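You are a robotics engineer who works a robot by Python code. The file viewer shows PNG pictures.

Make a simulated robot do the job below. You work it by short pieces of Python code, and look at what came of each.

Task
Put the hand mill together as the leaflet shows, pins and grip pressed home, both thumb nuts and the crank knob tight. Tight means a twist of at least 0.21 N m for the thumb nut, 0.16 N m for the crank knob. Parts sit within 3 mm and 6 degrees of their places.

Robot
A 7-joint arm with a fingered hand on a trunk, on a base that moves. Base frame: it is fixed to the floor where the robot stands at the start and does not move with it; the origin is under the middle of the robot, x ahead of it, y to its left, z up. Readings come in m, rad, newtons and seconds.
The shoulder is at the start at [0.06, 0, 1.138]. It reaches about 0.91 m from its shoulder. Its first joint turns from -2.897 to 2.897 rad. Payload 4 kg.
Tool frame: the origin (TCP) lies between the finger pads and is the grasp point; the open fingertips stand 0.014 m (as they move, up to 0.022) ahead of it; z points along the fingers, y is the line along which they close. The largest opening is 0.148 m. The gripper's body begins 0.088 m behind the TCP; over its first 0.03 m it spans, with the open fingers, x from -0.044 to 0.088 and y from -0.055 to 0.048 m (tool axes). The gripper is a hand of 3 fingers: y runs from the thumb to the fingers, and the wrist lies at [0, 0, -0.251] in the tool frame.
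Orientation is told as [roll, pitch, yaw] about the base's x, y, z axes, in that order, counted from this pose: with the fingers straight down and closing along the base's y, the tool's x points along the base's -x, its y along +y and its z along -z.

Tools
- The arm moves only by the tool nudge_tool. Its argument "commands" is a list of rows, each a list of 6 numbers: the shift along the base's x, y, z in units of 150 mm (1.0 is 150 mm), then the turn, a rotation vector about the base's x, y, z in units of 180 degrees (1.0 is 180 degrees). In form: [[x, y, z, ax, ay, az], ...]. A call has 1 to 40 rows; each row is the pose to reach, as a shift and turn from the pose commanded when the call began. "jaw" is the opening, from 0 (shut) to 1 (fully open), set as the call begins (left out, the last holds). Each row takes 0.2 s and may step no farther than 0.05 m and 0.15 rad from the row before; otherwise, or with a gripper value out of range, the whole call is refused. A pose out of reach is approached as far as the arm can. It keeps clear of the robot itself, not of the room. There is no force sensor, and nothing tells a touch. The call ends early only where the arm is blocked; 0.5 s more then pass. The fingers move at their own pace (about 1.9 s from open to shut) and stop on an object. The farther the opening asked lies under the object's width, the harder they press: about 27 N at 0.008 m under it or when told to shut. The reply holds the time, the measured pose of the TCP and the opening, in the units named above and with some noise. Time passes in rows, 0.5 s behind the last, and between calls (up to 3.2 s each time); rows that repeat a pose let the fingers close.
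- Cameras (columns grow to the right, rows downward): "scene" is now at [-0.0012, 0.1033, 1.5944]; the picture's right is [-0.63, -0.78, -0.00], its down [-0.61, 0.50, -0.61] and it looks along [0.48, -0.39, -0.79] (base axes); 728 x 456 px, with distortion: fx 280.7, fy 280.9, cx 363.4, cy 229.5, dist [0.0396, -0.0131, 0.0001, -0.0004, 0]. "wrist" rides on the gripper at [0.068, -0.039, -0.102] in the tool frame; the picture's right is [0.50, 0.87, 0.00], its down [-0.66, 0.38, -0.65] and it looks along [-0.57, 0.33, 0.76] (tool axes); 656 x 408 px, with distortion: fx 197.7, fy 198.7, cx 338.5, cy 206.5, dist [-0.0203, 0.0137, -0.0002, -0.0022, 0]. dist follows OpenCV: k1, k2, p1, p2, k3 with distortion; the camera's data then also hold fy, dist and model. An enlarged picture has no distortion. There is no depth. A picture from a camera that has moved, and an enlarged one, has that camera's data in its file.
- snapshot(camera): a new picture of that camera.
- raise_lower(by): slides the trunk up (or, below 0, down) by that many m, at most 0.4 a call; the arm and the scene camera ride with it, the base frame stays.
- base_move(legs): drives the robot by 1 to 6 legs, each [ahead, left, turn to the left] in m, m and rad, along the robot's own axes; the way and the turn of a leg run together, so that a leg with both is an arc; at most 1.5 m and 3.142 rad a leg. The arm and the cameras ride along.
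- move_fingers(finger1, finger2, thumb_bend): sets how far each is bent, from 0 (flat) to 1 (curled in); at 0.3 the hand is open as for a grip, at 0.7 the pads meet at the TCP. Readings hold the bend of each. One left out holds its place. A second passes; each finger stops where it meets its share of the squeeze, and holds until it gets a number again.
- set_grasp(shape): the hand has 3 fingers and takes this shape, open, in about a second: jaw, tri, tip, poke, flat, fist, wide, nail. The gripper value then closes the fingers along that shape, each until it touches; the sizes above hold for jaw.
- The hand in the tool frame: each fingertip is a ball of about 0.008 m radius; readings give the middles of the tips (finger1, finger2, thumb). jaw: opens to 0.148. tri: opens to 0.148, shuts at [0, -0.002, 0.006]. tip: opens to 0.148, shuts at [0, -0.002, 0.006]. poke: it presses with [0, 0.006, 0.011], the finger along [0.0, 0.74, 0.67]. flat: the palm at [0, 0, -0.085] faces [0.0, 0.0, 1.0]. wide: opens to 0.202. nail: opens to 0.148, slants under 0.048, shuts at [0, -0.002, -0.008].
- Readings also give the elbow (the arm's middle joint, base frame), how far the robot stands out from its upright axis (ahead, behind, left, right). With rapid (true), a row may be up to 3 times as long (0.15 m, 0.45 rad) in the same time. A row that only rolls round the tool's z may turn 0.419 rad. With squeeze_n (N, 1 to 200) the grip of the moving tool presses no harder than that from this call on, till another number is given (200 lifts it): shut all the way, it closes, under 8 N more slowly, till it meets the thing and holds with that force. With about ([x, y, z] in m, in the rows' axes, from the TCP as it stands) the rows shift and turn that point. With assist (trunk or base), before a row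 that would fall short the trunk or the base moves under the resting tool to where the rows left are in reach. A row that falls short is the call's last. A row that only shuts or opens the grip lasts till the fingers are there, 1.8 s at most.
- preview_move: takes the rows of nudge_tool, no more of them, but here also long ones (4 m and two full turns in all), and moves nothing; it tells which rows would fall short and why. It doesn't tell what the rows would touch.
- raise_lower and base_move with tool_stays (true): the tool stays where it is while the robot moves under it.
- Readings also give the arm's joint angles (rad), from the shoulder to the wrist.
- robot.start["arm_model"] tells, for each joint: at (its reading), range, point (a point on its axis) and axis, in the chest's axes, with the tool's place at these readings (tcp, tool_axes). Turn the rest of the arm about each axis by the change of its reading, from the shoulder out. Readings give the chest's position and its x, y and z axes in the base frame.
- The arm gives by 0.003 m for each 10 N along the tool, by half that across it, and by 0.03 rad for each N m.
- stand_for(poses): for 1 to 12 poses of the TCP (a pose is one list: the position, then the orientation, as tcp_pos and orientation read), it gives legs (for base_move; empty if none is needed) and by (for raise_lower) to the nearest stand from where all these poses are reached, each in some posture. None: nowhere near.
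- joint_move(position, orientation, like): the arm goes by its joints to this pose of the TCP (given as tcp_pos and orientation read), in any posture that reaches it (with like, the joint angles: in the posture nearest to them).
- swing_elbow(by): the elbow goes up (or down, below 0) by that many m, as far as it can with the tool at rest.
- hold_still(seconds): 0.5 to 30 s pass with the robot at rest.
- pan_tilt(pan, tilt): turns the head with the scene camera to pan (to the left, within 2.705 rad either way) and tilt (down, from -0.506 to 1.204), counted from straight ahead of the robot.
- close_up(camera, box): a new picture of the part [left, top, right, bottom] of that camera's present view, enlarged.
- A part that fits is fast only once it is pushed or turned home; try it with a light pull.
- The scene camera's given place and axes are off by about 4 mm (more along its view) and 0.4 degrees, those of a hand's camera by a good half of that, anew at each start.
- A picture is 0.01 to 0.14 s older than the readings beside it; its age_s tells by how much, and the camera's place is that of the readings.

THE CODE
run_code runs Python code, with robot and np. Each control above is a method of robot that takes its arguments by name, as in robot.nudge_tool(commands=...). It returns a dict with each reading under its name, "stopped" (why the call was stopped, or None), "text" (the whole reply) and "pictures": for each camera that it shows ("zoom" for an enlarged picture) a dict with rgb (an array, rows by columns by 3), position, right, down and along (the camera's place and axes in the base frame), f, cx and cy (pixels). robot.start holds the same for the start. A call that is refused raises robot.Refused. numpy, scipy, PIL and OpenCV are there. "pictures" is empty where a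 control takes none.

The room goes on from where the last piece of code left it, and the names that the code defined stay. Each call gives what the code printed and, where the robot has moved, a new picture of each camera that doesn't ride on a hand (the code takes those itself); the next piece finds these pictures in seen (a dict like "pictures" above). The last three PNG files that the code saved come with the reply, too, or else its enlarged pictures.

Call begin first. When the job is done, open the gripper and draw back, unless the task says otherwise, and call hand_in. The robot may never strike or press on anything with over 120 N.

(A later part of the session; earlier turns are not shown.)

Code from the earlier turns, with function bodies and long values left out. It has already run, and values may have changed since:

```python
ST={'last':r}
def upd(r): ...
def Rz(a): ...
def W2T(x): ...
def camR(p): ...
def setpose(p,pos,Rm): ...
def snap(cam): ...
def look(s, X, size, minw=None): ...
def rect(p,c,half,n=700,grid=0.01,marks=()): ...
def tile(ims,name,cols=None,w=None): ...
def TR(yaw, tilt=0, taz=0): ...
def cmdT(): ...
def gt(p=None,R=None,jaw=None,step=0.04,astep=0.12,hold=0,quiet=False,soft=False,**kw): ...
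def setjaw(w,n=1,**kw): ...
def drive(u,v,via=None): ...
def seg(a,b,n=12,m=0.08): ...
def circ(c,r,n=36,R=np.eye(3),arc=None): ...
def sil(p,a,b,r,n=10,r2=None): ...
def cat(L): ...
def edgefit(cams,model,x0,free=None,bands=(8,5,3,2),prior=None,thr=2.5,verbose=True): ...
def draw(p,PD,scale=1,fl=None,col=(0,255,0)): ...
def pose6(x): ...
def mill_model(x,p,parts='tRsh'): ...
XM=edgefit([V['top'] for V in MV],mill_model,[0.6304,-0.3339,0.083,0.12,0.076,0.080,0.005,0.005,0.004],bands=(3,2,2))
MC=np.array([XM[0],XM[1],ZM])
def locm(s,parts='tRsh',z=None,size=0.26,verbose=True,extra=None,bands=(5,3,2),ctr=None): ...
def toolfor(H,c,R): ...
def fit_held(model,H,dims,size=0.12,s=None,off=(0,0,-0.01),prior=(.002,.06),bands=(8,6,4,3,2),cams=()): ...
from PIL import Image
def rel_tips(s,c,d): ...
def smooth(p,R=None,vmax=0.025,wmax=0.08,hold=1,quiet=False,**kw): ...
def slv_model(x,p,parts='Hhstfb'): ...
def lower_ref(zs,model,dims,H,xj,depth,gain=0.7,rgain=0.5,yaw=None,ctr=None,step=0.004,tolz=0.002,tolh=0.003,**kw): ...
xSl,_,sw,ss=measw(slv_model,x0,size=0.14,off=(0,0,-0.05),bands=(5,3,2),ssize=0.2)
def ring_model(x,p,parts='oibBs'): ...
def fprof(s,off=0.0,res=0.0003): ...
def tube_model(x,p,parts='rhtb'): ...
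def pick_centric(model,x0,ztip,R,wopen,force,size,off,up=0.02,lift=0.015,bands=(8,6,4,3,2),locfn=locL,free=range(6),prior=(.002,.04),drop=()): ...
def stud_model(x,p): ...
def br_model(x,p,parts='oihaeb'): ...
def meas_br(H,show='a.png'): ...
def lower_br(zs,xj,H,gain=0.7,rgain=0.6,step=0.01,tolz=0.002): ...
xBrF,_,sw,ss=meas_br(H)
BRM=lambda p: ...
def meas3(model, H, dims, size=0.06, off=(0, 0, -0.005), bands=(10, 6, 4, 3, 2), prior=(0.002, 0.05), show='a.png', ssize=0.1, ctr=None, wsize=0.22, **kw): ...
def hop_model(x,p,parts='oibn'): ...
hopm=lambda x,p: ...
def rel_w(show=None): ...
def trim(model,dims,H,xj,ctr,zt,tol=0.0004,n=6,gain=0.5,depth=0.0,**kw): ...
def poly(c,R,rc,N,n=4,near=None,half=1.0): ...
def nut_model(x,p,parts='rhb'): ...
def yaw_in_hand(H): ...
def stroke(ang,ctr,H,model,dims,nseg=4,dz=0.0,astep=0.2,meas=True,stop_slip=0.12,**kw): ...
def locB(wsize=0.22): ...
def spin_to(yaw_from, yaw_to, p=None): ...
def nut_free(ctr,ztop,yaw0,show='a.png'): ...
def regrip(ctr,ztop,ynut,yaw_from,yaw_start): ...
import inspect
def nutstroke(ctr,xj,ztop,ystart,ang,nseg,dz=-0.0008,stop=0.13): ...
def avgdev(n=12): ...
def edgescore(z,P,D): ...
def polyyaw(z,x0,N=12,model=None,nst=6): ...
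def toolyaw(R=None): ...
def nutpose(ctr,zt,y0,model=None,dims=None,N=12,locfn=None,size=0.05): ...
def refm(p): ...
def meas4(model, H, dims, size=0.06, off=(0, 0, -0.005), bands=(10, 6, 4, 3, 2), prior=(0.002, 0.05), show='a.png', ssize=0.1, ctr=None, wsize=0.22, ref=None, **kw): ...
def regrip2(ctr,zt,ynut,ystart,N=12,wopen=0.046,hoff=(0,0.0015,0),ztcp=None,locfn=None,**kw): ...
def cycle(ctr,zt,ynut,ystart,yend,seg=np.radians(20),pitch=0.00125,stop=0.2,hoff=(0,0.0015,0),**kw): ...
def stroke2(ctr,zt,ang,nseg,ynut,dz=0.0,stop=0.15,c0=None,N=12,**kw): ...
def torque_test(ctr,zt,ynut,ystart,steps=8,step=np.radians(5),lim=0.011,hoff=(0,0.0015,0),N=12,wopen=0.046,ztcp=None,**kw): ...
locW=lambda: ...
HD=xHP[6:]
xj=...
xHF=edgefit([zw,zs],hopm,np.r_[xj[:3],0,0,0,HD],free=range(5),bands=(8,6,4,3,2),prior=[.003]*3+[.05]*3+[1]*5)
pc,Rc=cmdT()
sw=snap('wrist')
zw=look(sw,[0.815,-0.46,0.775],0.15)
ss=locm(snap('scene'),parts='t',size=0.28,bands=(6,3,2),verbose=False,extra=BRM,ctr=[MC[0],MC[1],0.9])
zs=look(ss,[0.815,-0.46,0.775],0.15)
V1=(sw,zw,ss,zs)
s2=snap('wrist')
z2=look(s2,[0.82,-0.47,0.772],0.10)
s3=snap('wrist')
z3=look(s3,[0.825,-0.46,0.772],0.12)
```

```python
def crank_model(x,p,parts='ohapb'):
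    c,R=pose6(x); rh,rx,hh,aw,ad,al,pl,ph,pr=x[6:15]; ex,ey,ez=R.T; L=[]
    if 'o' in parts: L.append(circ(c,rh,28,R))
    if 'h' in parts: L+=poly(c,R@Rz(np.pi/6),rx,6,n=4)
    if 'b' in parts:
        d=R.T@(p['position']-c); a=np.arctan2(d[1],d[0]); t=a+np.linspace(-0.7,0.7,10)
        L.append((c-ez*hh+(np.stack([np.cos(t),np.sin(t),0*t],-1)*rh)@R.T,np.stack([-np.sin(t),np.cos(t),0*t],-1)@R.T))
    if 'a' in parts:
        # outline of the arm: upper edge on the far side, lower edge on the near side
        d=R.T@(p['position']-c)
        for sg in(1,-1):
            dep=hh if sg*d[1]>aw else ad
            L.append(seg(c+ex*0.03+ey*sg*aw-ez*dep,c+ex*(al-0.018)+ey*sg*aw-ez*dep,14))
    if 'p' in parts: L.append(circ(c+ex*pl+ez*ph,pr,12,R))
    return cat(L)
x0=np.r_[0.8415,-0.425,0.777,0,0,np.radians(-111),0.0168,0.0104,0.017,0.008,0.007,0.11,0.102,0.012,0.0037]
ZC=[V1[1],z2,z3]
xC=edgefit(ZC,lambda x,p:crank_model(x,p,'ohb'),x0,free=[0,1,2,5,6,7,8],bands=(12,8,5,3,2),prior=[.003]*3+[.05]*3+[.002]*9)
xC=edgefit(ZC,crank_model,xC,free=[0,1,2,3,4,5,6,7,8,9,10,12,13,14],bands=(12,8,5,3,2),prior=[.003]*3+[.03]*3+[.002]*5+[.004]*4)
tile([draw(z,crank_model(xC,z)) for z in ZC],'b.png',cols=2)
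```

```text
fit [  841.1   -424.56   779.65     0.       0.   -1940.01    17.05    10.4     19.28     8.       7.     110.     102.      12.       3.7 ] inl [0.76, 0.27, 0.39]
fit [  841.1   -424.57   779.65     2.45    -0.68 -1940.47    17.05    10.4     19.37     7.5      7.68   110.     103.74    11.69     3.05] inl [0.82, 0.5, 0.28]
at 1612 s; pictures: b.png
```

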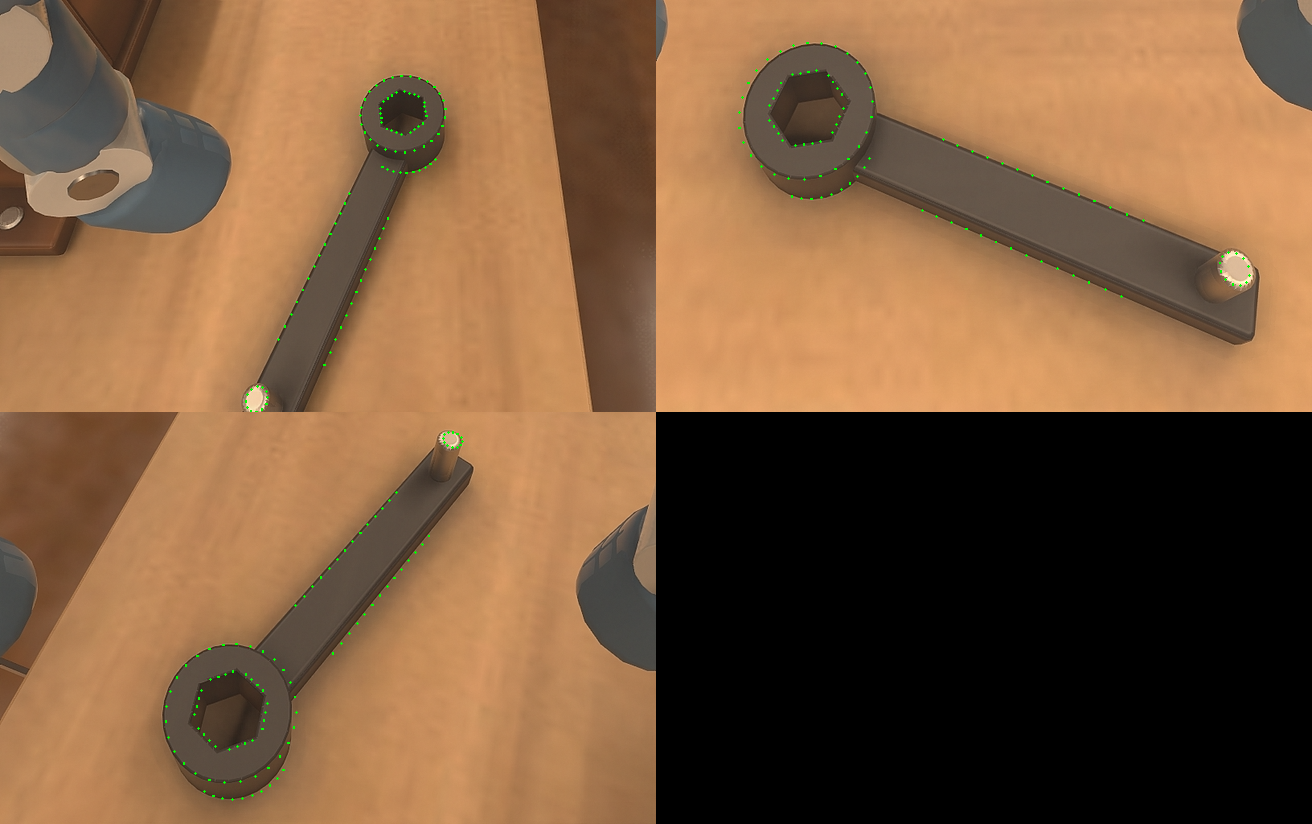

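```python
xC[3:5]=0; xC[14]=0.0035; CD=xC[6:].copy()
ycp=xC[5]-np.pi/2; print(np.degrees(ycp))
spin_to(np.radians(-100),ycp,[xC[0],xC[1],0.86])
setjaw(0.058,n=3)
Rk=TR(ycp); smooth([xC[0],xC[1],0.81],Rk,vmax=0.015)
sw=snap('wrist'); zw=look(sw,xC[:3]+Rz(xC[5])@np.array([0.03,0,-0.005]),0.11)
x1=edgefit([zw],crank_model,xC,free=[0,1,5],bands=(12,8,5,3,2),prior=[.003]*3+[.03]*3+[1]*9)
tile([Image.fromarray(sw['rgb']).rotate(180),draw(zw,crank_model(x1,zw))],'b.png')
```

```text
-201.1809694539059
t=1617.4 pT=[ 840.9688 -423.8796 808.8  ] d=[-0.1324 0.6879 -1.2  ] dR=[-1.2935 -0.5718 0.9845] yaw=158.9 w=0.0573 q=[0.283, 1.264, 0.295, 0.97, -0.346, 0.949, 1.946]
fit [  841.25  -423.62   779.65     0.       0.   -1936.53    17.05    10.4     19.37     7.5      7.68   110.     103.74    11.69     3.5 ] inl [0.68]
at 1617 s; pictures: scene, b.png
```

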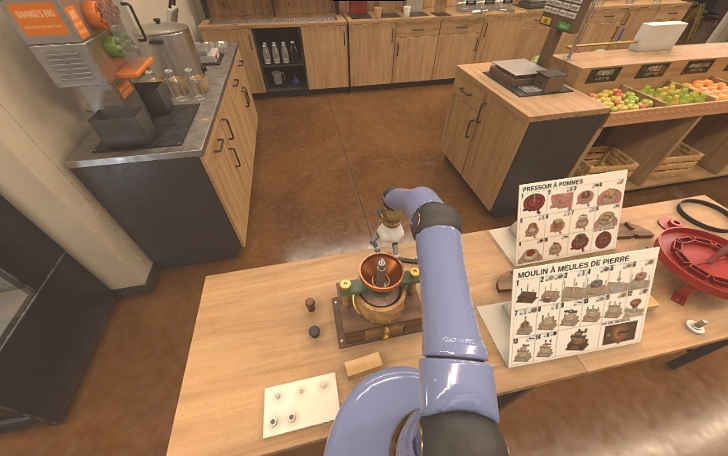

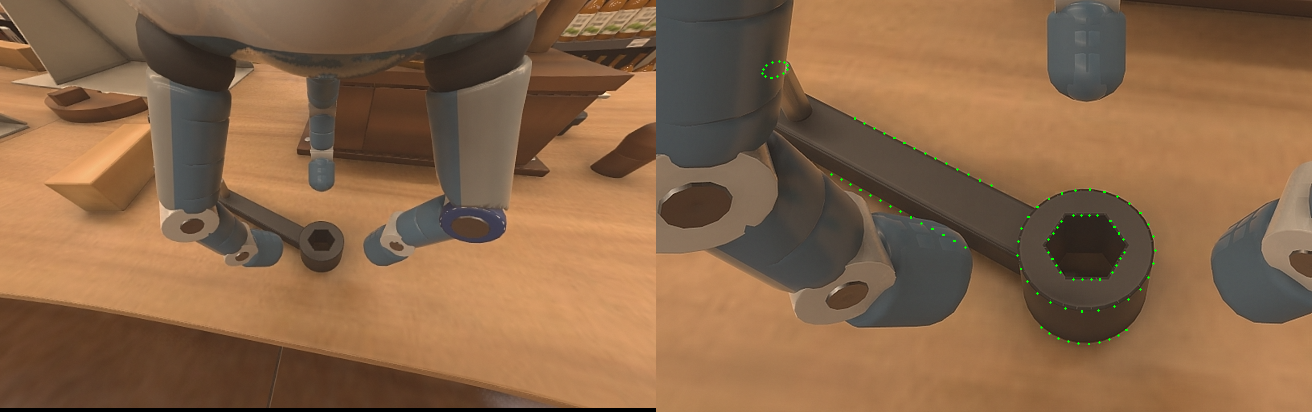

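```python
x0=xC.copy(); x0[:2]=(xC[:2]+x1[:2])/2
xj,HC=pick_centric(crank_model,x0,0.7712,Rk,0.058,25,0.11,tuple(Rz(xC[5])@np.array([0.03,0,-0.005])),up=0.015,lift=0.015,locfn=locW,bands=(10,6,4,3,2))
print(xj[:6]*1000)
```

```text
servo err [-0.76  0.68 -0.7 ] [1.  0.2 2.1]
 servo err [ 0.06 -0.66 -1.02] [2.2 1.4 1.8]
 servo err [0.78 0.2  1.93] [1.1 1.8 1.5]
 servo err [0.78 0.75 0.11] [1.4 0.4 1. ]
 servo err [-2.15  0.77 -0.29] [0.6 0.3 0.8]
closed w 0.0255 [[ 17.8  10.8   6. ]
 [-17.   10.2   5.9]
 [  0.8 -20.    6. ]]
fit [  839.42  -424.     779.86    11.36   -35.38 -1949.24    17.05    10.4     19.37     7.5      7.68   110.     103.74    11.69     3.5 ] inl [0.68]
fit [  840.42  -426.31   795.24    69.42   -25.18 -1948.91    17.05    10.4     19.37     7.5      7.68   110.     103.74    11.69     3.5 ] inl [0.64]
inhand [ 0.632   1.5779 -3.4505]
[  840.4246  -426.3062   795.2363    69.4158   -25.183  -1948.9088]
at 1624 s; pictures: scene, b.png
```

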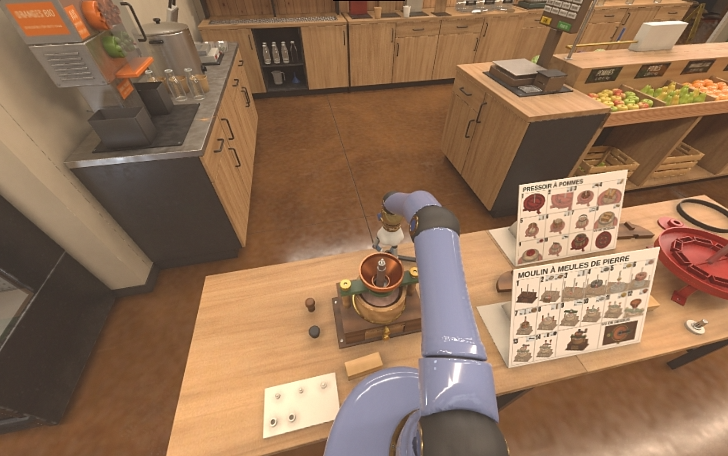

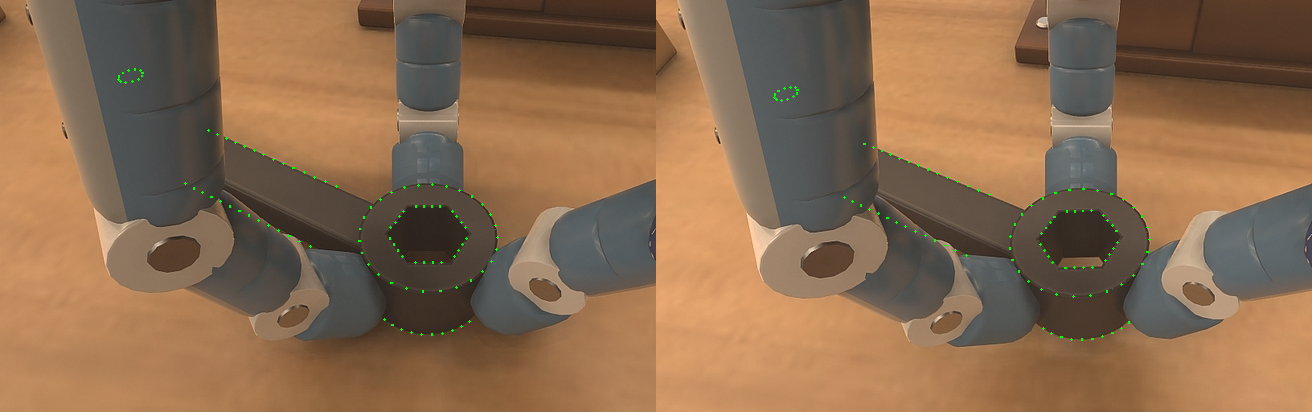

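```python
cm2=lambda x,p:crank_model(x,p,'ohab')
for k in range(4):
    upd(robot.hold_still(seconds=2.0))
    x,s,z,HC=fit_held(cm2,HC,CD,size=0.09,s=snap('wrist'),off=(0,-0.015,-0.005),bands=(8,6,4,3,2),prior=(.002,.05)); print(HC[0]*1000,ST['last']['grip_width'],np.array(ST['last']['fingertips'])[:,2])
tile([draw(z,crank_model(x,z))],'b.png')
```

```text
fit [  840.48  -426.38   795.29    79.3    -21.08 -1953.03    17.05    10.4     19.37     7.5      7.68   110.     103.74    11.69     3.5 ] inl [0.7]
[ 0.7833  1.6842 -3.5815] 0.0256 [0.006  0.0047 0.0045]
fit [  840.5   -426.38   795.32    79.62   -19.94 -1952.72    17.05    10.4     19.37     7.5      7.68   110.     103.74    11.69     3.5 ] inl [0.64]
[ 0.8018  1.6761 -3.612 ] 0.0256 [0.006  0.0047 0.0045]
fit [  840.58  -426.34   795.37    78.17   -18.62 -1952.53    17.05    10.4     19.37     7.5      7.68   110.     103.74    11.69     3.5 ] inl [0.69]
[ 0.8641  1.6002 -3.66  ] 0.0256 [0.006  0.0047 0.0045]
fit [  840.85  -426.09   795.37    79.41   -14.94 -1943.24    17.05    10.4     19.37     7.5      7.68   110.     103.74    11.69     3.5 ] inl [0.72]
[ 1.0201  1.2722 -3.6635] 0.0261 [0.0062 0.0047 0.0051]
at 1632 s; pictures: scene, b.png
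```

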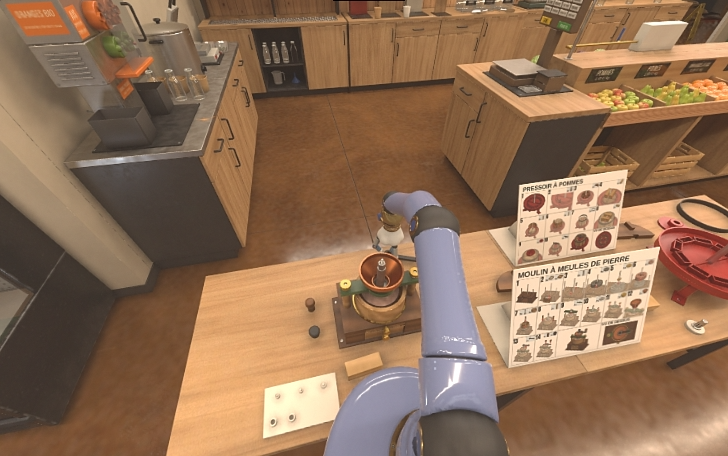

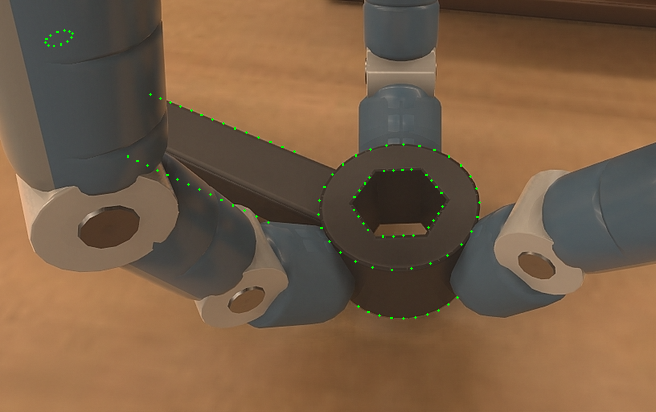

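```python
pc,Rc=cmdT(); smooth(pc+[0,0,0.025],Rc,vmax=0.008)
x,s,z,HC=fit_held(cm2,HC,CD,size=0.09,s=snap('wrist'),off=(0,-0.015,-0.005),bands=(8,6,4,3,2),prior=(.002,.05))
if abs(x[3])<0.11:
    smooth([0.83,-0.42,1.10],Rc,vmax=0.02)
    x,s,z,HC=fit_held(cm2,HC,CD,size=0.09,s=snap('wrist'),off=(0,-0.015,-0.005),bands=(8,6,4,3,2),prior=(.002,.05))
tile([draw(z,crank_model(x,z))],'b.png')
```

```text
t=1633.7 pT=[ 840.7895 -423.6191 817.3  ] d=[ 1.7619 -0.3002 0.3855] dR=[ 3.7312 -1.4416 1.985 ] yaw=158.9 w=0.0257 q=[0.278, 1.243, 0.283, 0.984, -0.325, 0.953, 1.937]
fit [  841.11  -423.38   819.94    65.37    -7.63 -1947.9     17.05    10.4     19.37     7.5      7.68   110.     103.74    11.69     3.5 ] inl [0.7]
t=1639.0 pT=[ 834.8212 -420.9698 1099.1  ] d=[ 4.8212 -0.9698 -0.9  ] dR=[-2.0128 -2.439  2.9835] yaw=159.0 w=0.0257 q=[0.286, 0.869, 0.351, 0.82, -0.269, 1.485, 1.901]
fit [  833.23  -422.85  1103.52    60.5     -6.4  -1954.74    17.05    10.4     19.37     7.5      7.68   110.     103.74    11.69     3.5 ] inl [0.68]
at 1639 s; pictures: scene, b.png
```

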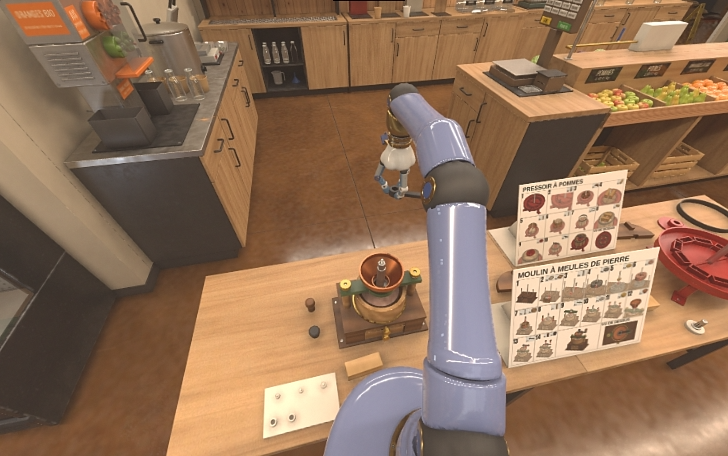

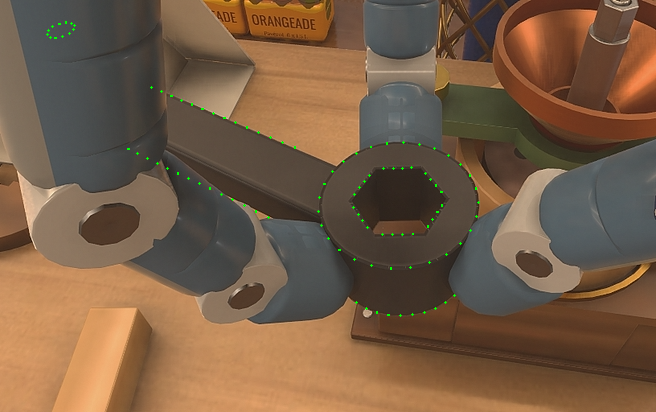

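```python
drive(0.08,-0.22)
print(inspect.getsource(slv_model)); print(xSl); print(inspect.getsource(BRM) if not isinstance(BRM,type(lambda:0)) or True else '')
REF2=lambda p:cat([BRM(p),hop_model(xHF,p,'oi')])
def loc2(cam):
    return locm(snap(cam),parts='t',size=0.3 if cam=='wrist' else 0.3,bands=(6,3,2),verbose=False,extra=REF2,ctr=[MC[0],MC[1],0.95 if cam=='wrist' else 0.93])
sw,ss=loc2('wrist'),loc2('scene')
zw=look(sw,[MC[0],MC[1],1.025],0.06); zs=look(ss,[MC[0],MC[1],1.025],0.06)
tile([draw(sw['z'],cat([mill_model(XM,sw,'t'),REF2(sw)])),draw(ss['z'],cat([mill_model(XM,ss,'t'),REF2(ss)])),Image.fromarray(zw['rgb']).rotate(180),zs],'b.png',cols=2)
```

```text
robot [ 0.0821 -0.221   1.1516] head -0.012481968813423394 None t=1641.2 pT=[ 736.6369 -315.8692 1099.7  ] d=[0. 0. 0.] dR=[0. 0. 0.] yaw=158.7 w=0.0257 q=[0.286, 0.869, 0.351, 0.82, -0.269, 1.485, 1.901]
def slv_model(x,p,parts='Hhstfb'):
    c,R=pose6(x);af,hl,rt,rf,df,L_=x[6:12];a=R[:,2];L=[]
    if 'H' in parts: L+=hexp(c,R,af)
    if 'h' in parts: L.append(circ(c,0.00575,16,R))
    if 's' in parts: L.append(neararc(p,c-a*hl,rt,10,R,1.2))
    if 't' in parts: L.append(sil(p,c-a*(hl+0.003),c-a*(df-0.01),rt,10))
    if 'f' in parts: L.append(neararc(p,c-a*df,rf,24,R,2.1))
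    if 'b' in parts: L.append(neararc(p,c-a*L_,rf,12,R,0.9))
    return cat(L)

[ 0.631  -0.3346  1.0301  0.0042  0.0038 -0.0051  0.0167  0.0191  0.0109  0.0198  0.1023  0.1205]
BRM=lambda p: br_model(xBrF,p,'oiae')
at 1641 s; pictures: scene, b.png
```

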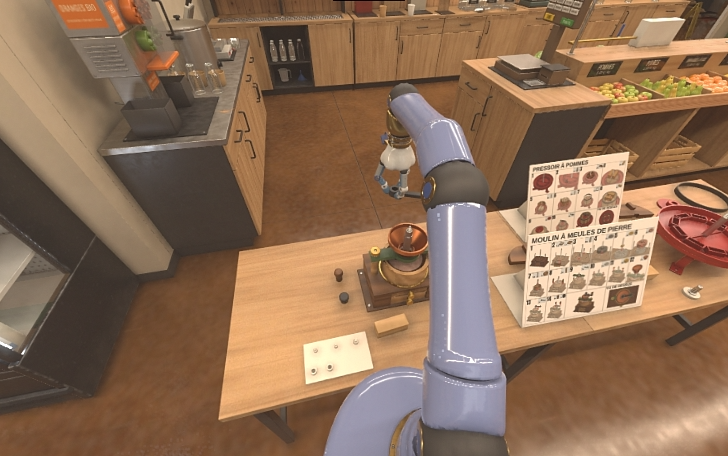

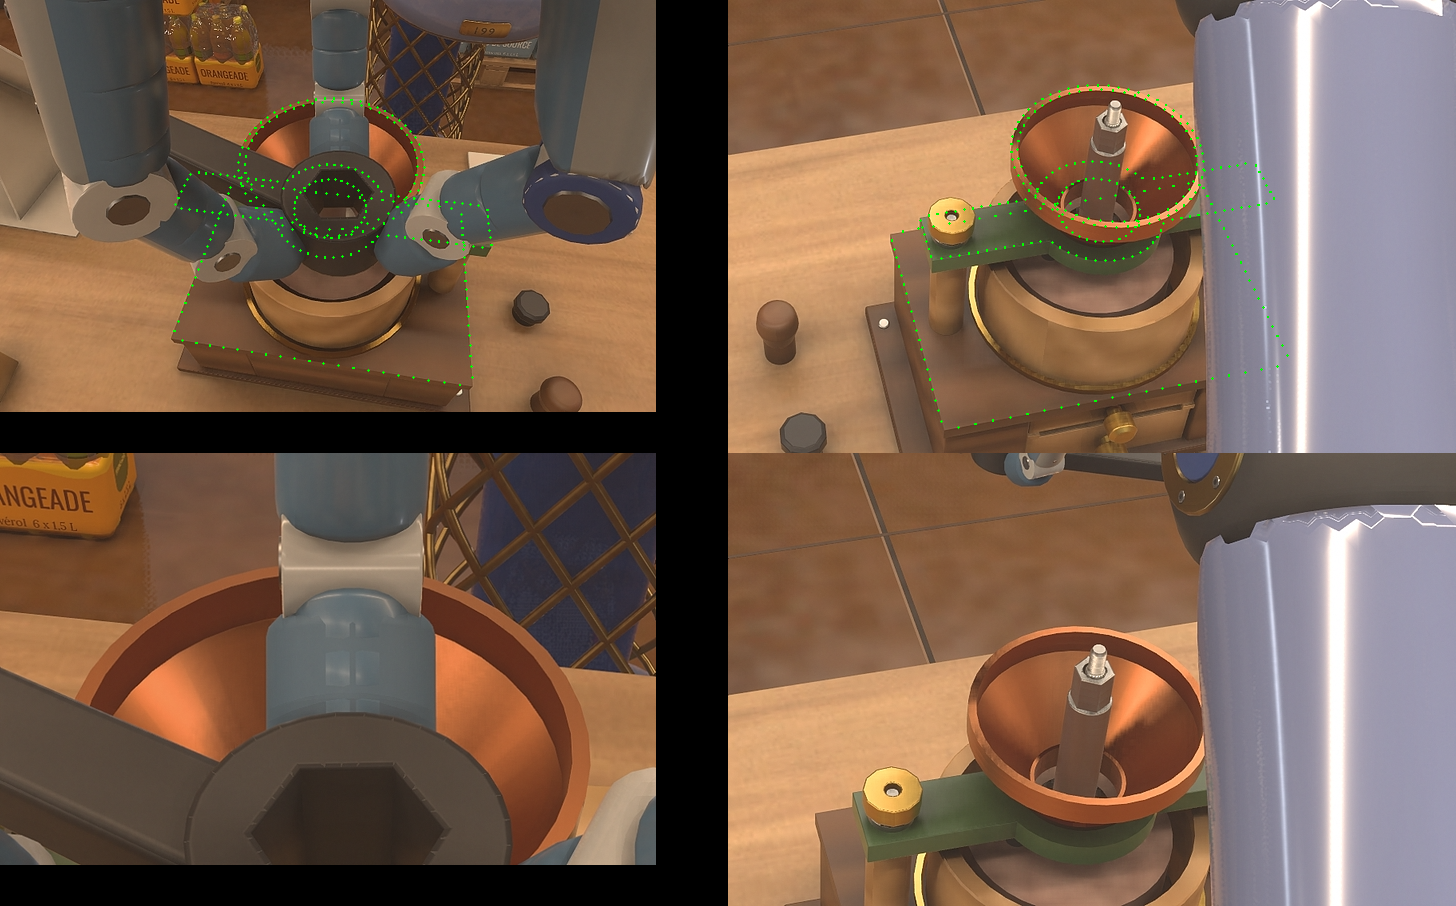

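```python
p,R=toolfor(HC,[MC[0],MC[1],1.092],Rz(-np.pi/2)); print(p,R)
smooth(p,R,vmax=0.02,wmax=0.08); print(ST['last']['elbow'],W2T(ST['last']['elbow']))
r=upd(robot.swing_elbow(by=-0.05)); print(r['stopped'],W2T(r['elbow']),r['joint angles'])
REF3=lambda p:cat([br_model(xBrF,p,'ae'),hop_model(xHF,p,'oi')])
KC=dict(size=0.10,off=(0,-0.015,-0.008),bands=(8,6,4,3,2),ssize=0.14,wsize=0.3,ref=REF3,ctr_=None)
xj,HC,sw,ss=meas4(crank_model,HC,CD,**KC)
```

```text
[ 0.6296 -0.3332  1.0883] [[ 0.9997  0.0154  0.0164]
 [ 0.0164 -0.998  -0.0603]
 [ 0.0155  0.0605 -0.998 ]]
t=1643.7 pT=[ 628.5361 -332.5924 1090.2  ] d=[-1.1134 0.6311 1.8805] dR=[ 5.5966 -1.459 -0.9615] yaw=-179.1 w=0.0257 q=[0.483, 0.489, 0.415, 1.525, -0.267, 1.152, 1.539]
[0.2182, -0.3724, 1.4351] [ 0.3129 -0.2973  1.4351]
None [ 0.3115 -0.4004  1.3781] [0.934, 0.78, 1.215, 1.524, -0.801, 1.36, 1.906]
joint [   -1.2     0.9  1093.5   -22.8    -1.  -1566.4] inhand [ 1.4  0.5 -4.2]
at 1645 s; pictures: scene, a.png
```

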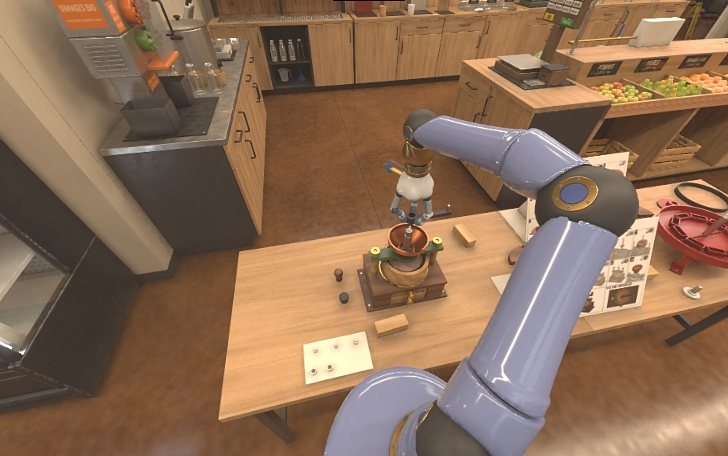

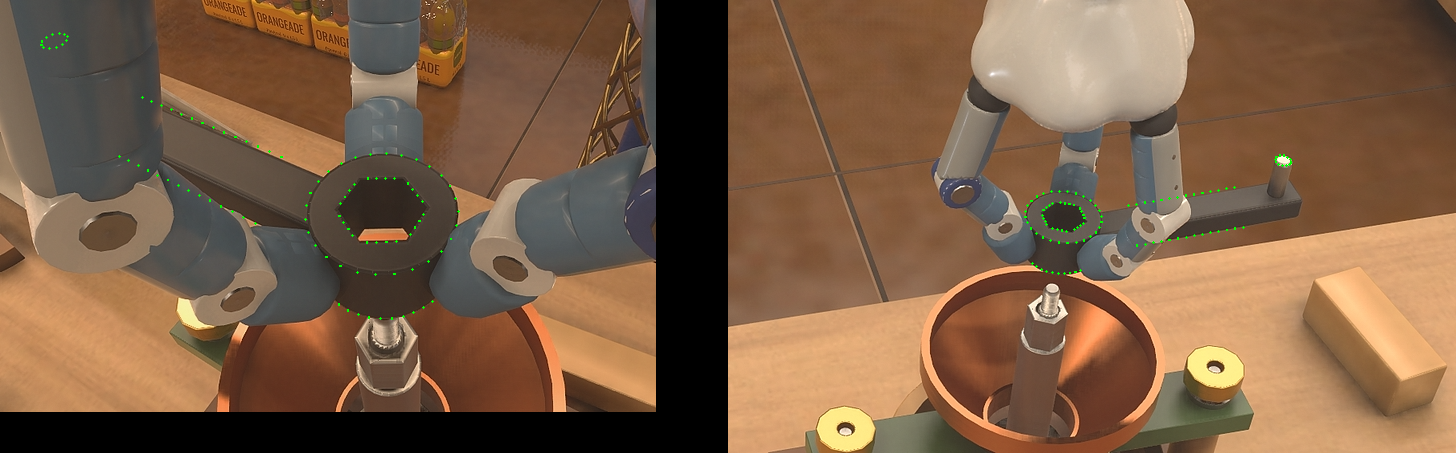

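```python
def top_model(x,p):
    c,R=pose6(x)
    return cat([slv_model(x,p,'Hst'),sil(p,c+R[:,2]*0.003,c+R[:,2]*0.014,0.0039,5)])
zw=look(sw,[MC[0],MC[1],1.025],0.06); zs=look(ss,[MC[0],MC[1],1.06],0.1)
xs=edgefit([zw,zs],lambda x,p:slv_model(x,p,'Hst'),xSl,free=[0,1,2,5],bands=(8,6,4,3,2),prior=[.002]*3+[.05]*3+[1]*6)
zw2=look(sw,xj[:3]+[0,-0.015,-0.008],0.1)
xc=edgefit([zw2],lambda x,p:crank_model(x,p,'ohab'),xj,free=range(6),bands=(8,6,4,3,2),prior=[.003]*3+[.05]*3+[1]*9)
xc2=edgefit([zs],crank_model,xj,free=[0,1,3,5],bands=(8,6,4,3,2),prior=[.003]*3+[.05]*3+[1]*9)
tile([draw(zw,top_model(xs,zw)),draw(zs,cat([top_model(xs,zs),crank_model(xc2,zs)])),draw(zw2,crank_model(xc,zw2)),draw(zs,crank_model(xc,zs))],'b.png',cols=2)
```

```text
fit [ 631.09 -333.74 1030.91    4.24    3.76  -28.45   16.67   19.12   10.93   19.79  102.34  120.5 ] inl [0.42, 0.86]
fit [  628.74  -333.32  1092.89     5.83    -6.84 -1583.52    17.05    10.4     19.37     7.5      7.68   110.     103.74    11.69     3.5 ] inl [0.7]
fit [  629.25  -332.98  1093.54   -22.21    -1.04 -1564.5     17.05    10.4     19.37     7.5      7.68   110.     103.74    11.69     3.5 ] inl [0.68]
at 1645 s; pictures: b.png
```

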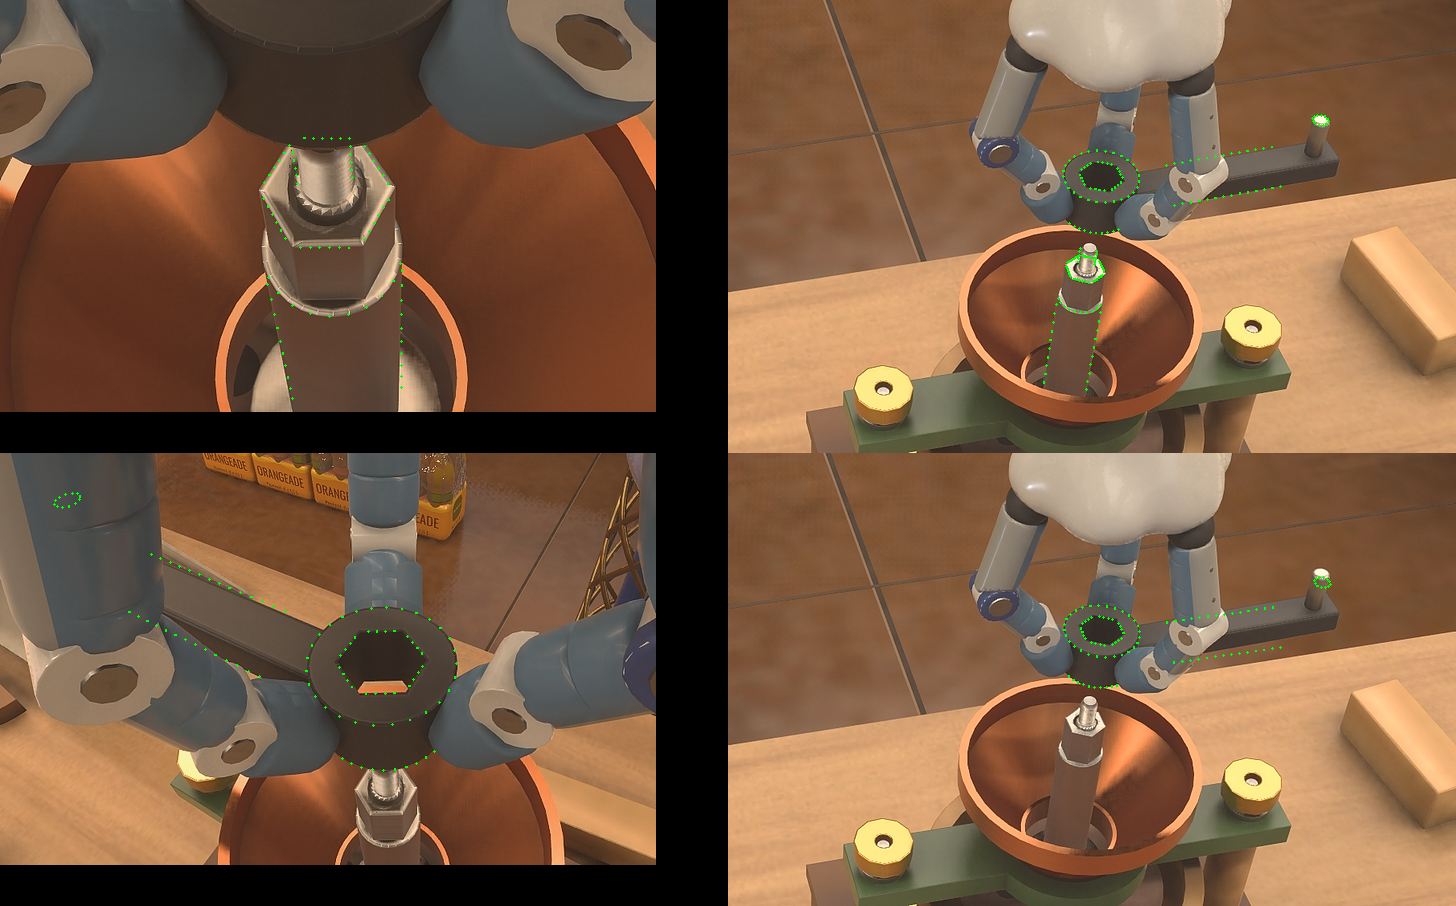

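```python
def crank_model(x,p,parts='ohapb'):
    c,R=pose6(x); rh,rx,hh,aw,ad,ab,pl,ph,pr=x[6:15]; ex,ey,ez=R.T; L=[]
    if 'o' in parts: L.append(circ(c,rh,28,R))
    if 'h' in parts: L+=poly(c,R@Rz(np.pi/6),rx,6,n=4)
    if 'b' in parts:
        d=R.T@(p['position']-c); a=np.arctan2(d[1],d[0]); t=a+np.linspace(-0.7,0.7,10)
        L.append((c-ez*hh+(np.stack([np.cos(t),np.sin(t),0*t],-1)*rh)@R.T,np.stack([-np.sin(t),np.cos(t),0*t],-1)@R.T))
    if 'a' in parts:
        d=R.T@(p['position']-c)
        for sg in(1,-1):
            dep=ab if sg*d[1]>aw else ad
            L.append(seg(c+ex*0.025+ey*sg*aw-ez*dep,c+ex*0.098+ey*sg*aw-ez*dep,14))
    if 'p' in parts: L.append(circ(c+ex*pl+ez*ph,pr,12,R))
    return cat(L)
xa=xC.copy(); xa[11]=0.018; xa[10]=0.009; xa[9]=0.0072
ZZ=[]
for z in ZC:
    xi=edgefit([z],lambda x,p:crank_model(x,p,'ohb'),xa,free=[0,1,2],bands=(8,5,3,2),prior=[.0015]*3+[1]*12)
    ZZ.append(setpose(z,z['position']-(xi[:3]-xa[:3]),camR(z)))
xa=edgefit(ZZ,crank_model,xa,free=[0,1,3,4,5,6,7,8,9,10,11,12,13,14],bands=(6,4,3,2),prior=[.001]*3+[.02]*3+[.002]*9)
tile([draw(z,crank_model(xa,z)) for z in ZZ],'b.png',cols=2)
```

```text
fit [  841.06  -424.62   779.85     0.       0.   -1940.47    17.05    10.4     19.37     7.2      9.      18.     103.74    11.69     3.5 ] inl [0.79]
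fit [  841.32  -425.38   778.09     0.       0.   -1940.47    17.05    10.4     19.37     7.2      9.      18.     103.74    11.69     3.5 ] inl [0.77]
fit [  841.97  -424.31   778.7      0.       0.   -1940.47    17.05    10.4     19.37     7.2      9.      18.     103.74    11.69     3.5 ] inl [0.82]
fit [  841.11  -424.57   779.65    -0.35     2.73 -1940.62    17.06    10.42    19.14     7.94     9.71    18.24   103.99    11.84     3.17] inl [0.79, 0.81, 0.89]
at 1645 s; pictures: b.png
```

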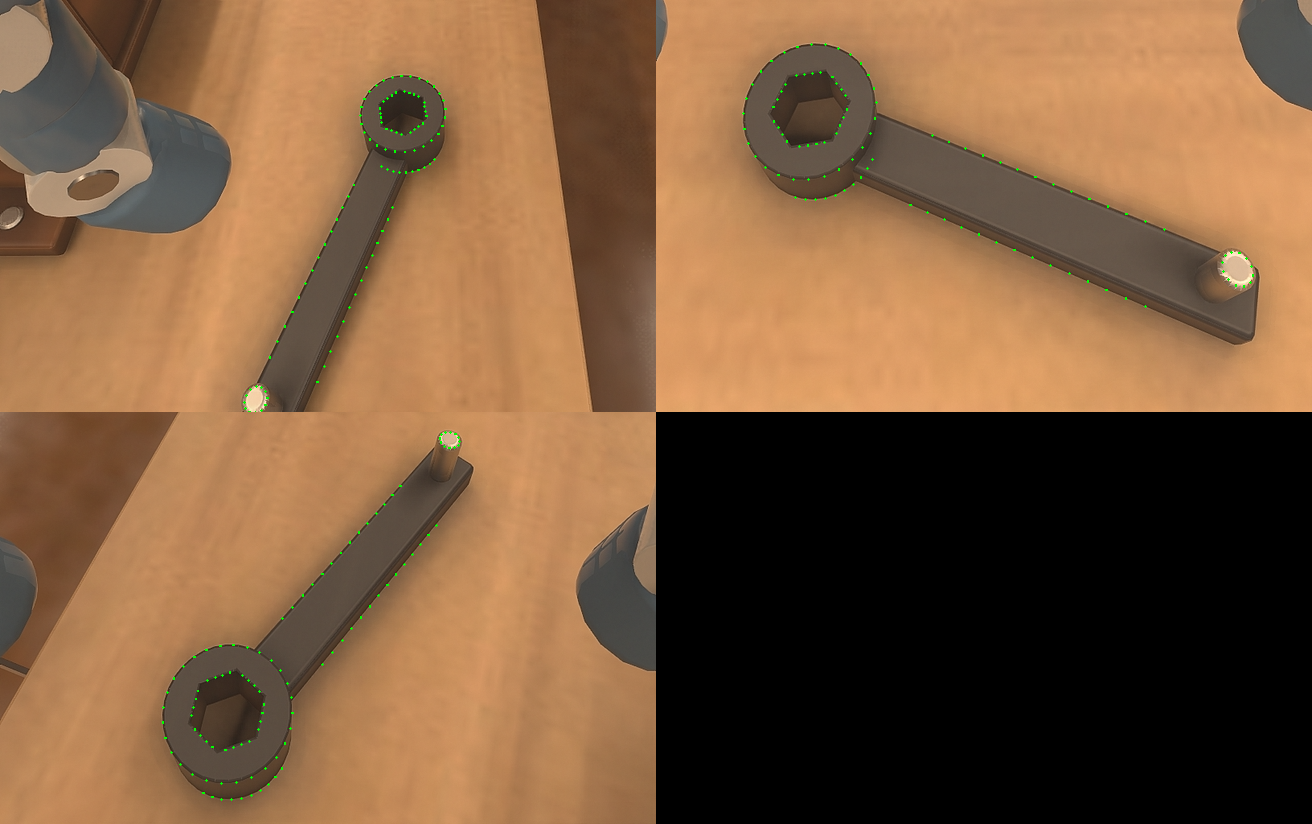

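```python
CD=xa[6:].copy()
KC=dict(size=0.10,off=(0,-0.015,-0.008),bands=(8,6,4,3,2),ssize=0.14,wsize=0.3,ref=REF3)
xj,HC,sw,ss=meas4(crank_model,HC,CD,**KC)
SC=np.array([0.63105,-0.3340,1.030]); ycr=-np.pi/2-0.015
xj,HC=lower_ref([1.08,1.072,1.064,1.057,1.053],crank_model,CD,HC,xj,0.019,ctr=SC,yaw=ycr,step=0.004,rgain=0.6,tolz=0.003,**KC)
xj,HC=trim(crank_model,CD,HC,xj,SC,1.052,depth=0.019,**KC)
```

```text
joint [   -1.3     0.9  1093.5   -26.4    -8.2 -1568.3] inhand [ 1.3  0.5 -4.1]
joint [    0.2     0.5  1078.8   -11.      8.8 -1576. ] inhand [ 1.3  0.4 -4. ]
   want 1080.0 d [0.3 1.2 1.4] mouth off [-0.5  0.5]
joint [   -0.4    -0.2  1071.4    -6.8     4.  -1573.8] inhand [ 1.3  0.3 -3.9]
   want 1072.0 d [-0.9  0.2  0.6] mouth off [-1.  -0.1]
joint [    0.      1.2  1063.9    -4.3     3.8 -1584.8] inhand [ 1.2  0.3 -3.9]
   want 1064.0 d [-0.9  1.6  0.4] mouth off [-0.6  1.3]
joint [    1.5    -1.3  1057.2     2.8   -16.1 -1585.1] inhand [ 1.1  0.4 -4. ]
   want 1057.0 d [ 0.2  0.2 -0.4] mouth off [ 1.3 -1.1]
joint [    0.1    -0.6  1053.7     2.1     3.5 -1586.5] inhand [ 1.2  0.7 -4. ]
   want 1053.0 d [-1.6  0.7  0.5] mouth off [-0.6 -0.4]
joint [   -0.1     0.5  1051.4     0.2    -3.6 -1586.8] inhand [ 1.1  0.5 -4. ]
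joint [   -0.4     0.6  1051.5    -5.3   -26.6 -1584.5] inhand [ 0.8  0.4 -4. ]
joint [    0.1     0.1  1051.5    -4.2   -32.3 -1584. ] inhand [ 0.8  0.4 -4.1]
trimmed [0.18 0.17] z 1.0515186896840114
at 1655 s; pictures: scene, a.png
```

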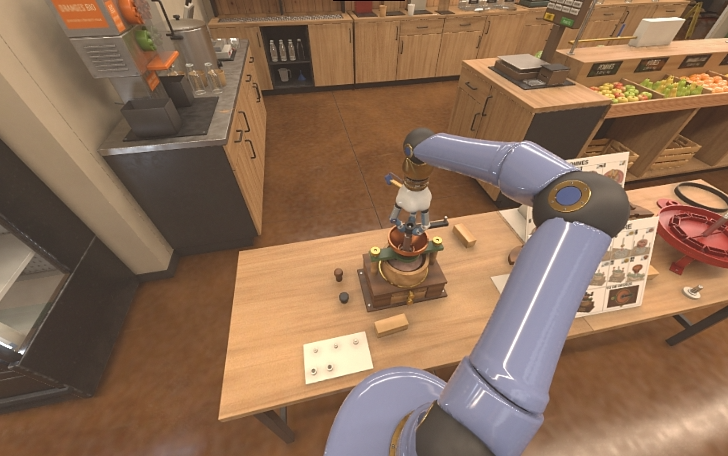

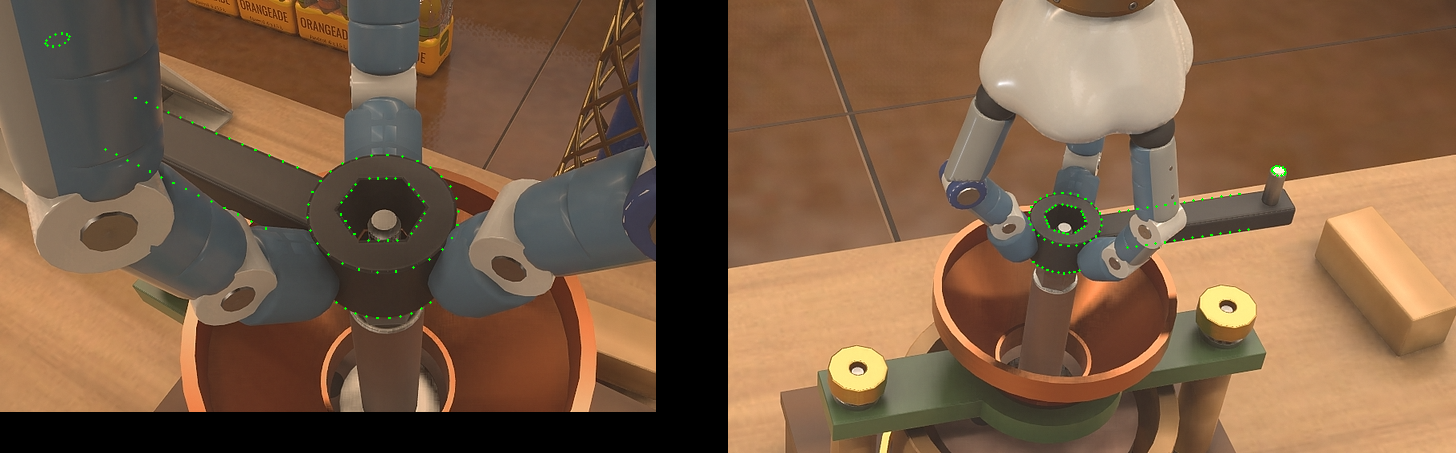

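```python
xj,HC=lower_ref(list(np.arange(1.0495,1.026,-0.002)),crank_model,CD,HC,xj,0.019,ctr=SC,yaw=ycr,gain=0.3,rgain=0.15,step=0.003,tolz=0.0016,**KC)
```

```text
joint [    0.1    -0.3  1051.2     8.5   -18.7 -1581.9] inhand [ 0.8  0.4 -4.1]
   want 1049.5 d [-1.6  0.8  1.9] mouth off [-0.1  0.1]
STOP
at 1655 s; pictures: scene, a.png
```

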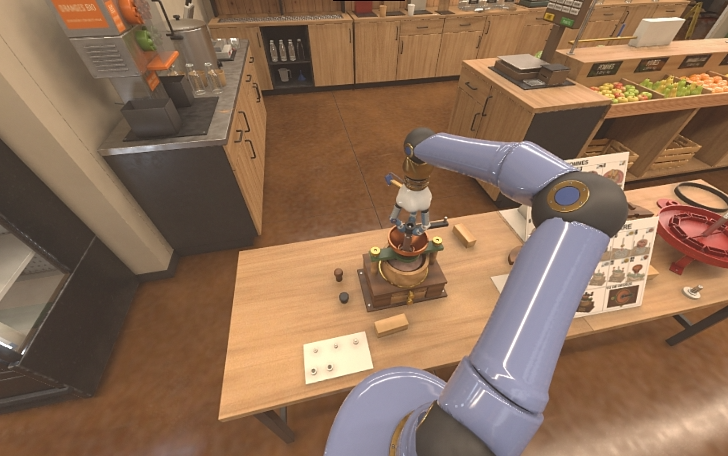

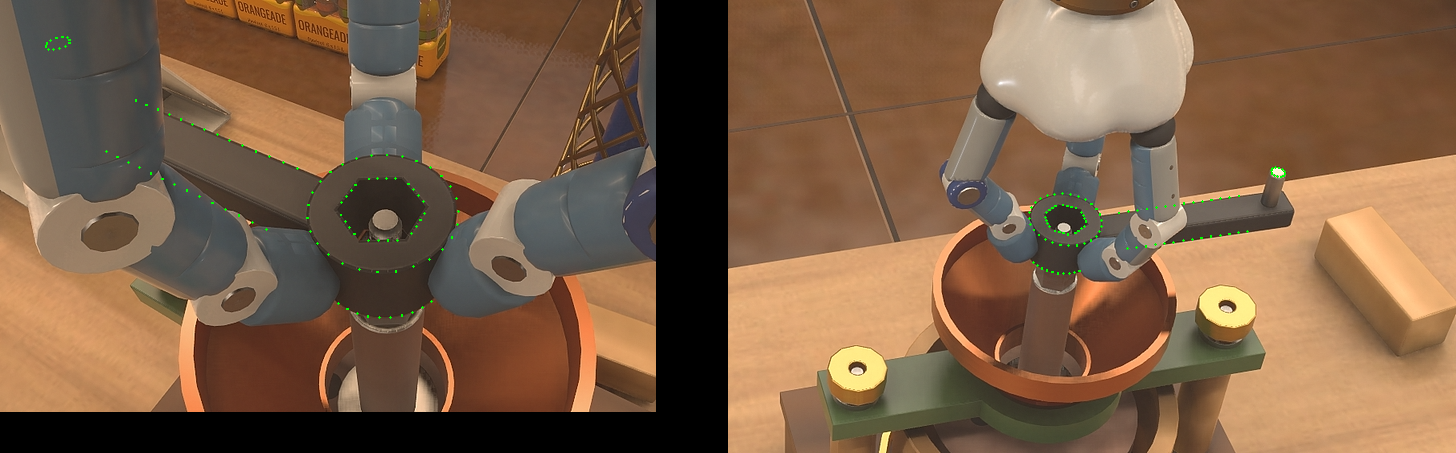

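```python
pc,Rc=cmdT(); gt(pc+[0,0,-0.001],Rc,hold=1)
xj,HC,sw,ss=meas4(crank_model,HC,CD,**KC)
# spindle tip relative to the hub, in both views
zw=look(sw,[SC[0],SC[1],1.04],0.05); zs=look(ss,[SC[0],SC[1],1.04],0.05)
tipm=lambda x,p:circ(x[:3],x[3],16)
xt=edgefit([zw,zs],tipm,[SC[0],SC[1],1.0463,0.0033],bands=(8,6,4,3,2),prior=[.002,.002,.002,.001])
tile([draw(zw,cat([tipm(xt,zw),crank_model(xj,zw,'ohb')])),draw(zs,cat([tipm(xt,zs),crank_model(xj,zs,'ohb')]))],'b.png')
```

```text
t=1656.4 pT=[ 631.3004 -333.8764 1047.9  ] d=[-1.1099 1.0596 3.1471] dR=[1.5528 0.1617 4.2003] yaw=179.7 w=0.0262 q=[0.922, 0.845, 1.171, 1.557, -0.831, 1.292, 1.939]
joint [    0.2    -0.3  1051.1    13.7   -22.7 -1583.5] inhand [ 0.8  0.7 -4.4]
fit [ 630.28 -333.6  1046.62    2.97] inl [1.0, 1.0]
at 1656 s; pictures: scene, a.png, b.png
```

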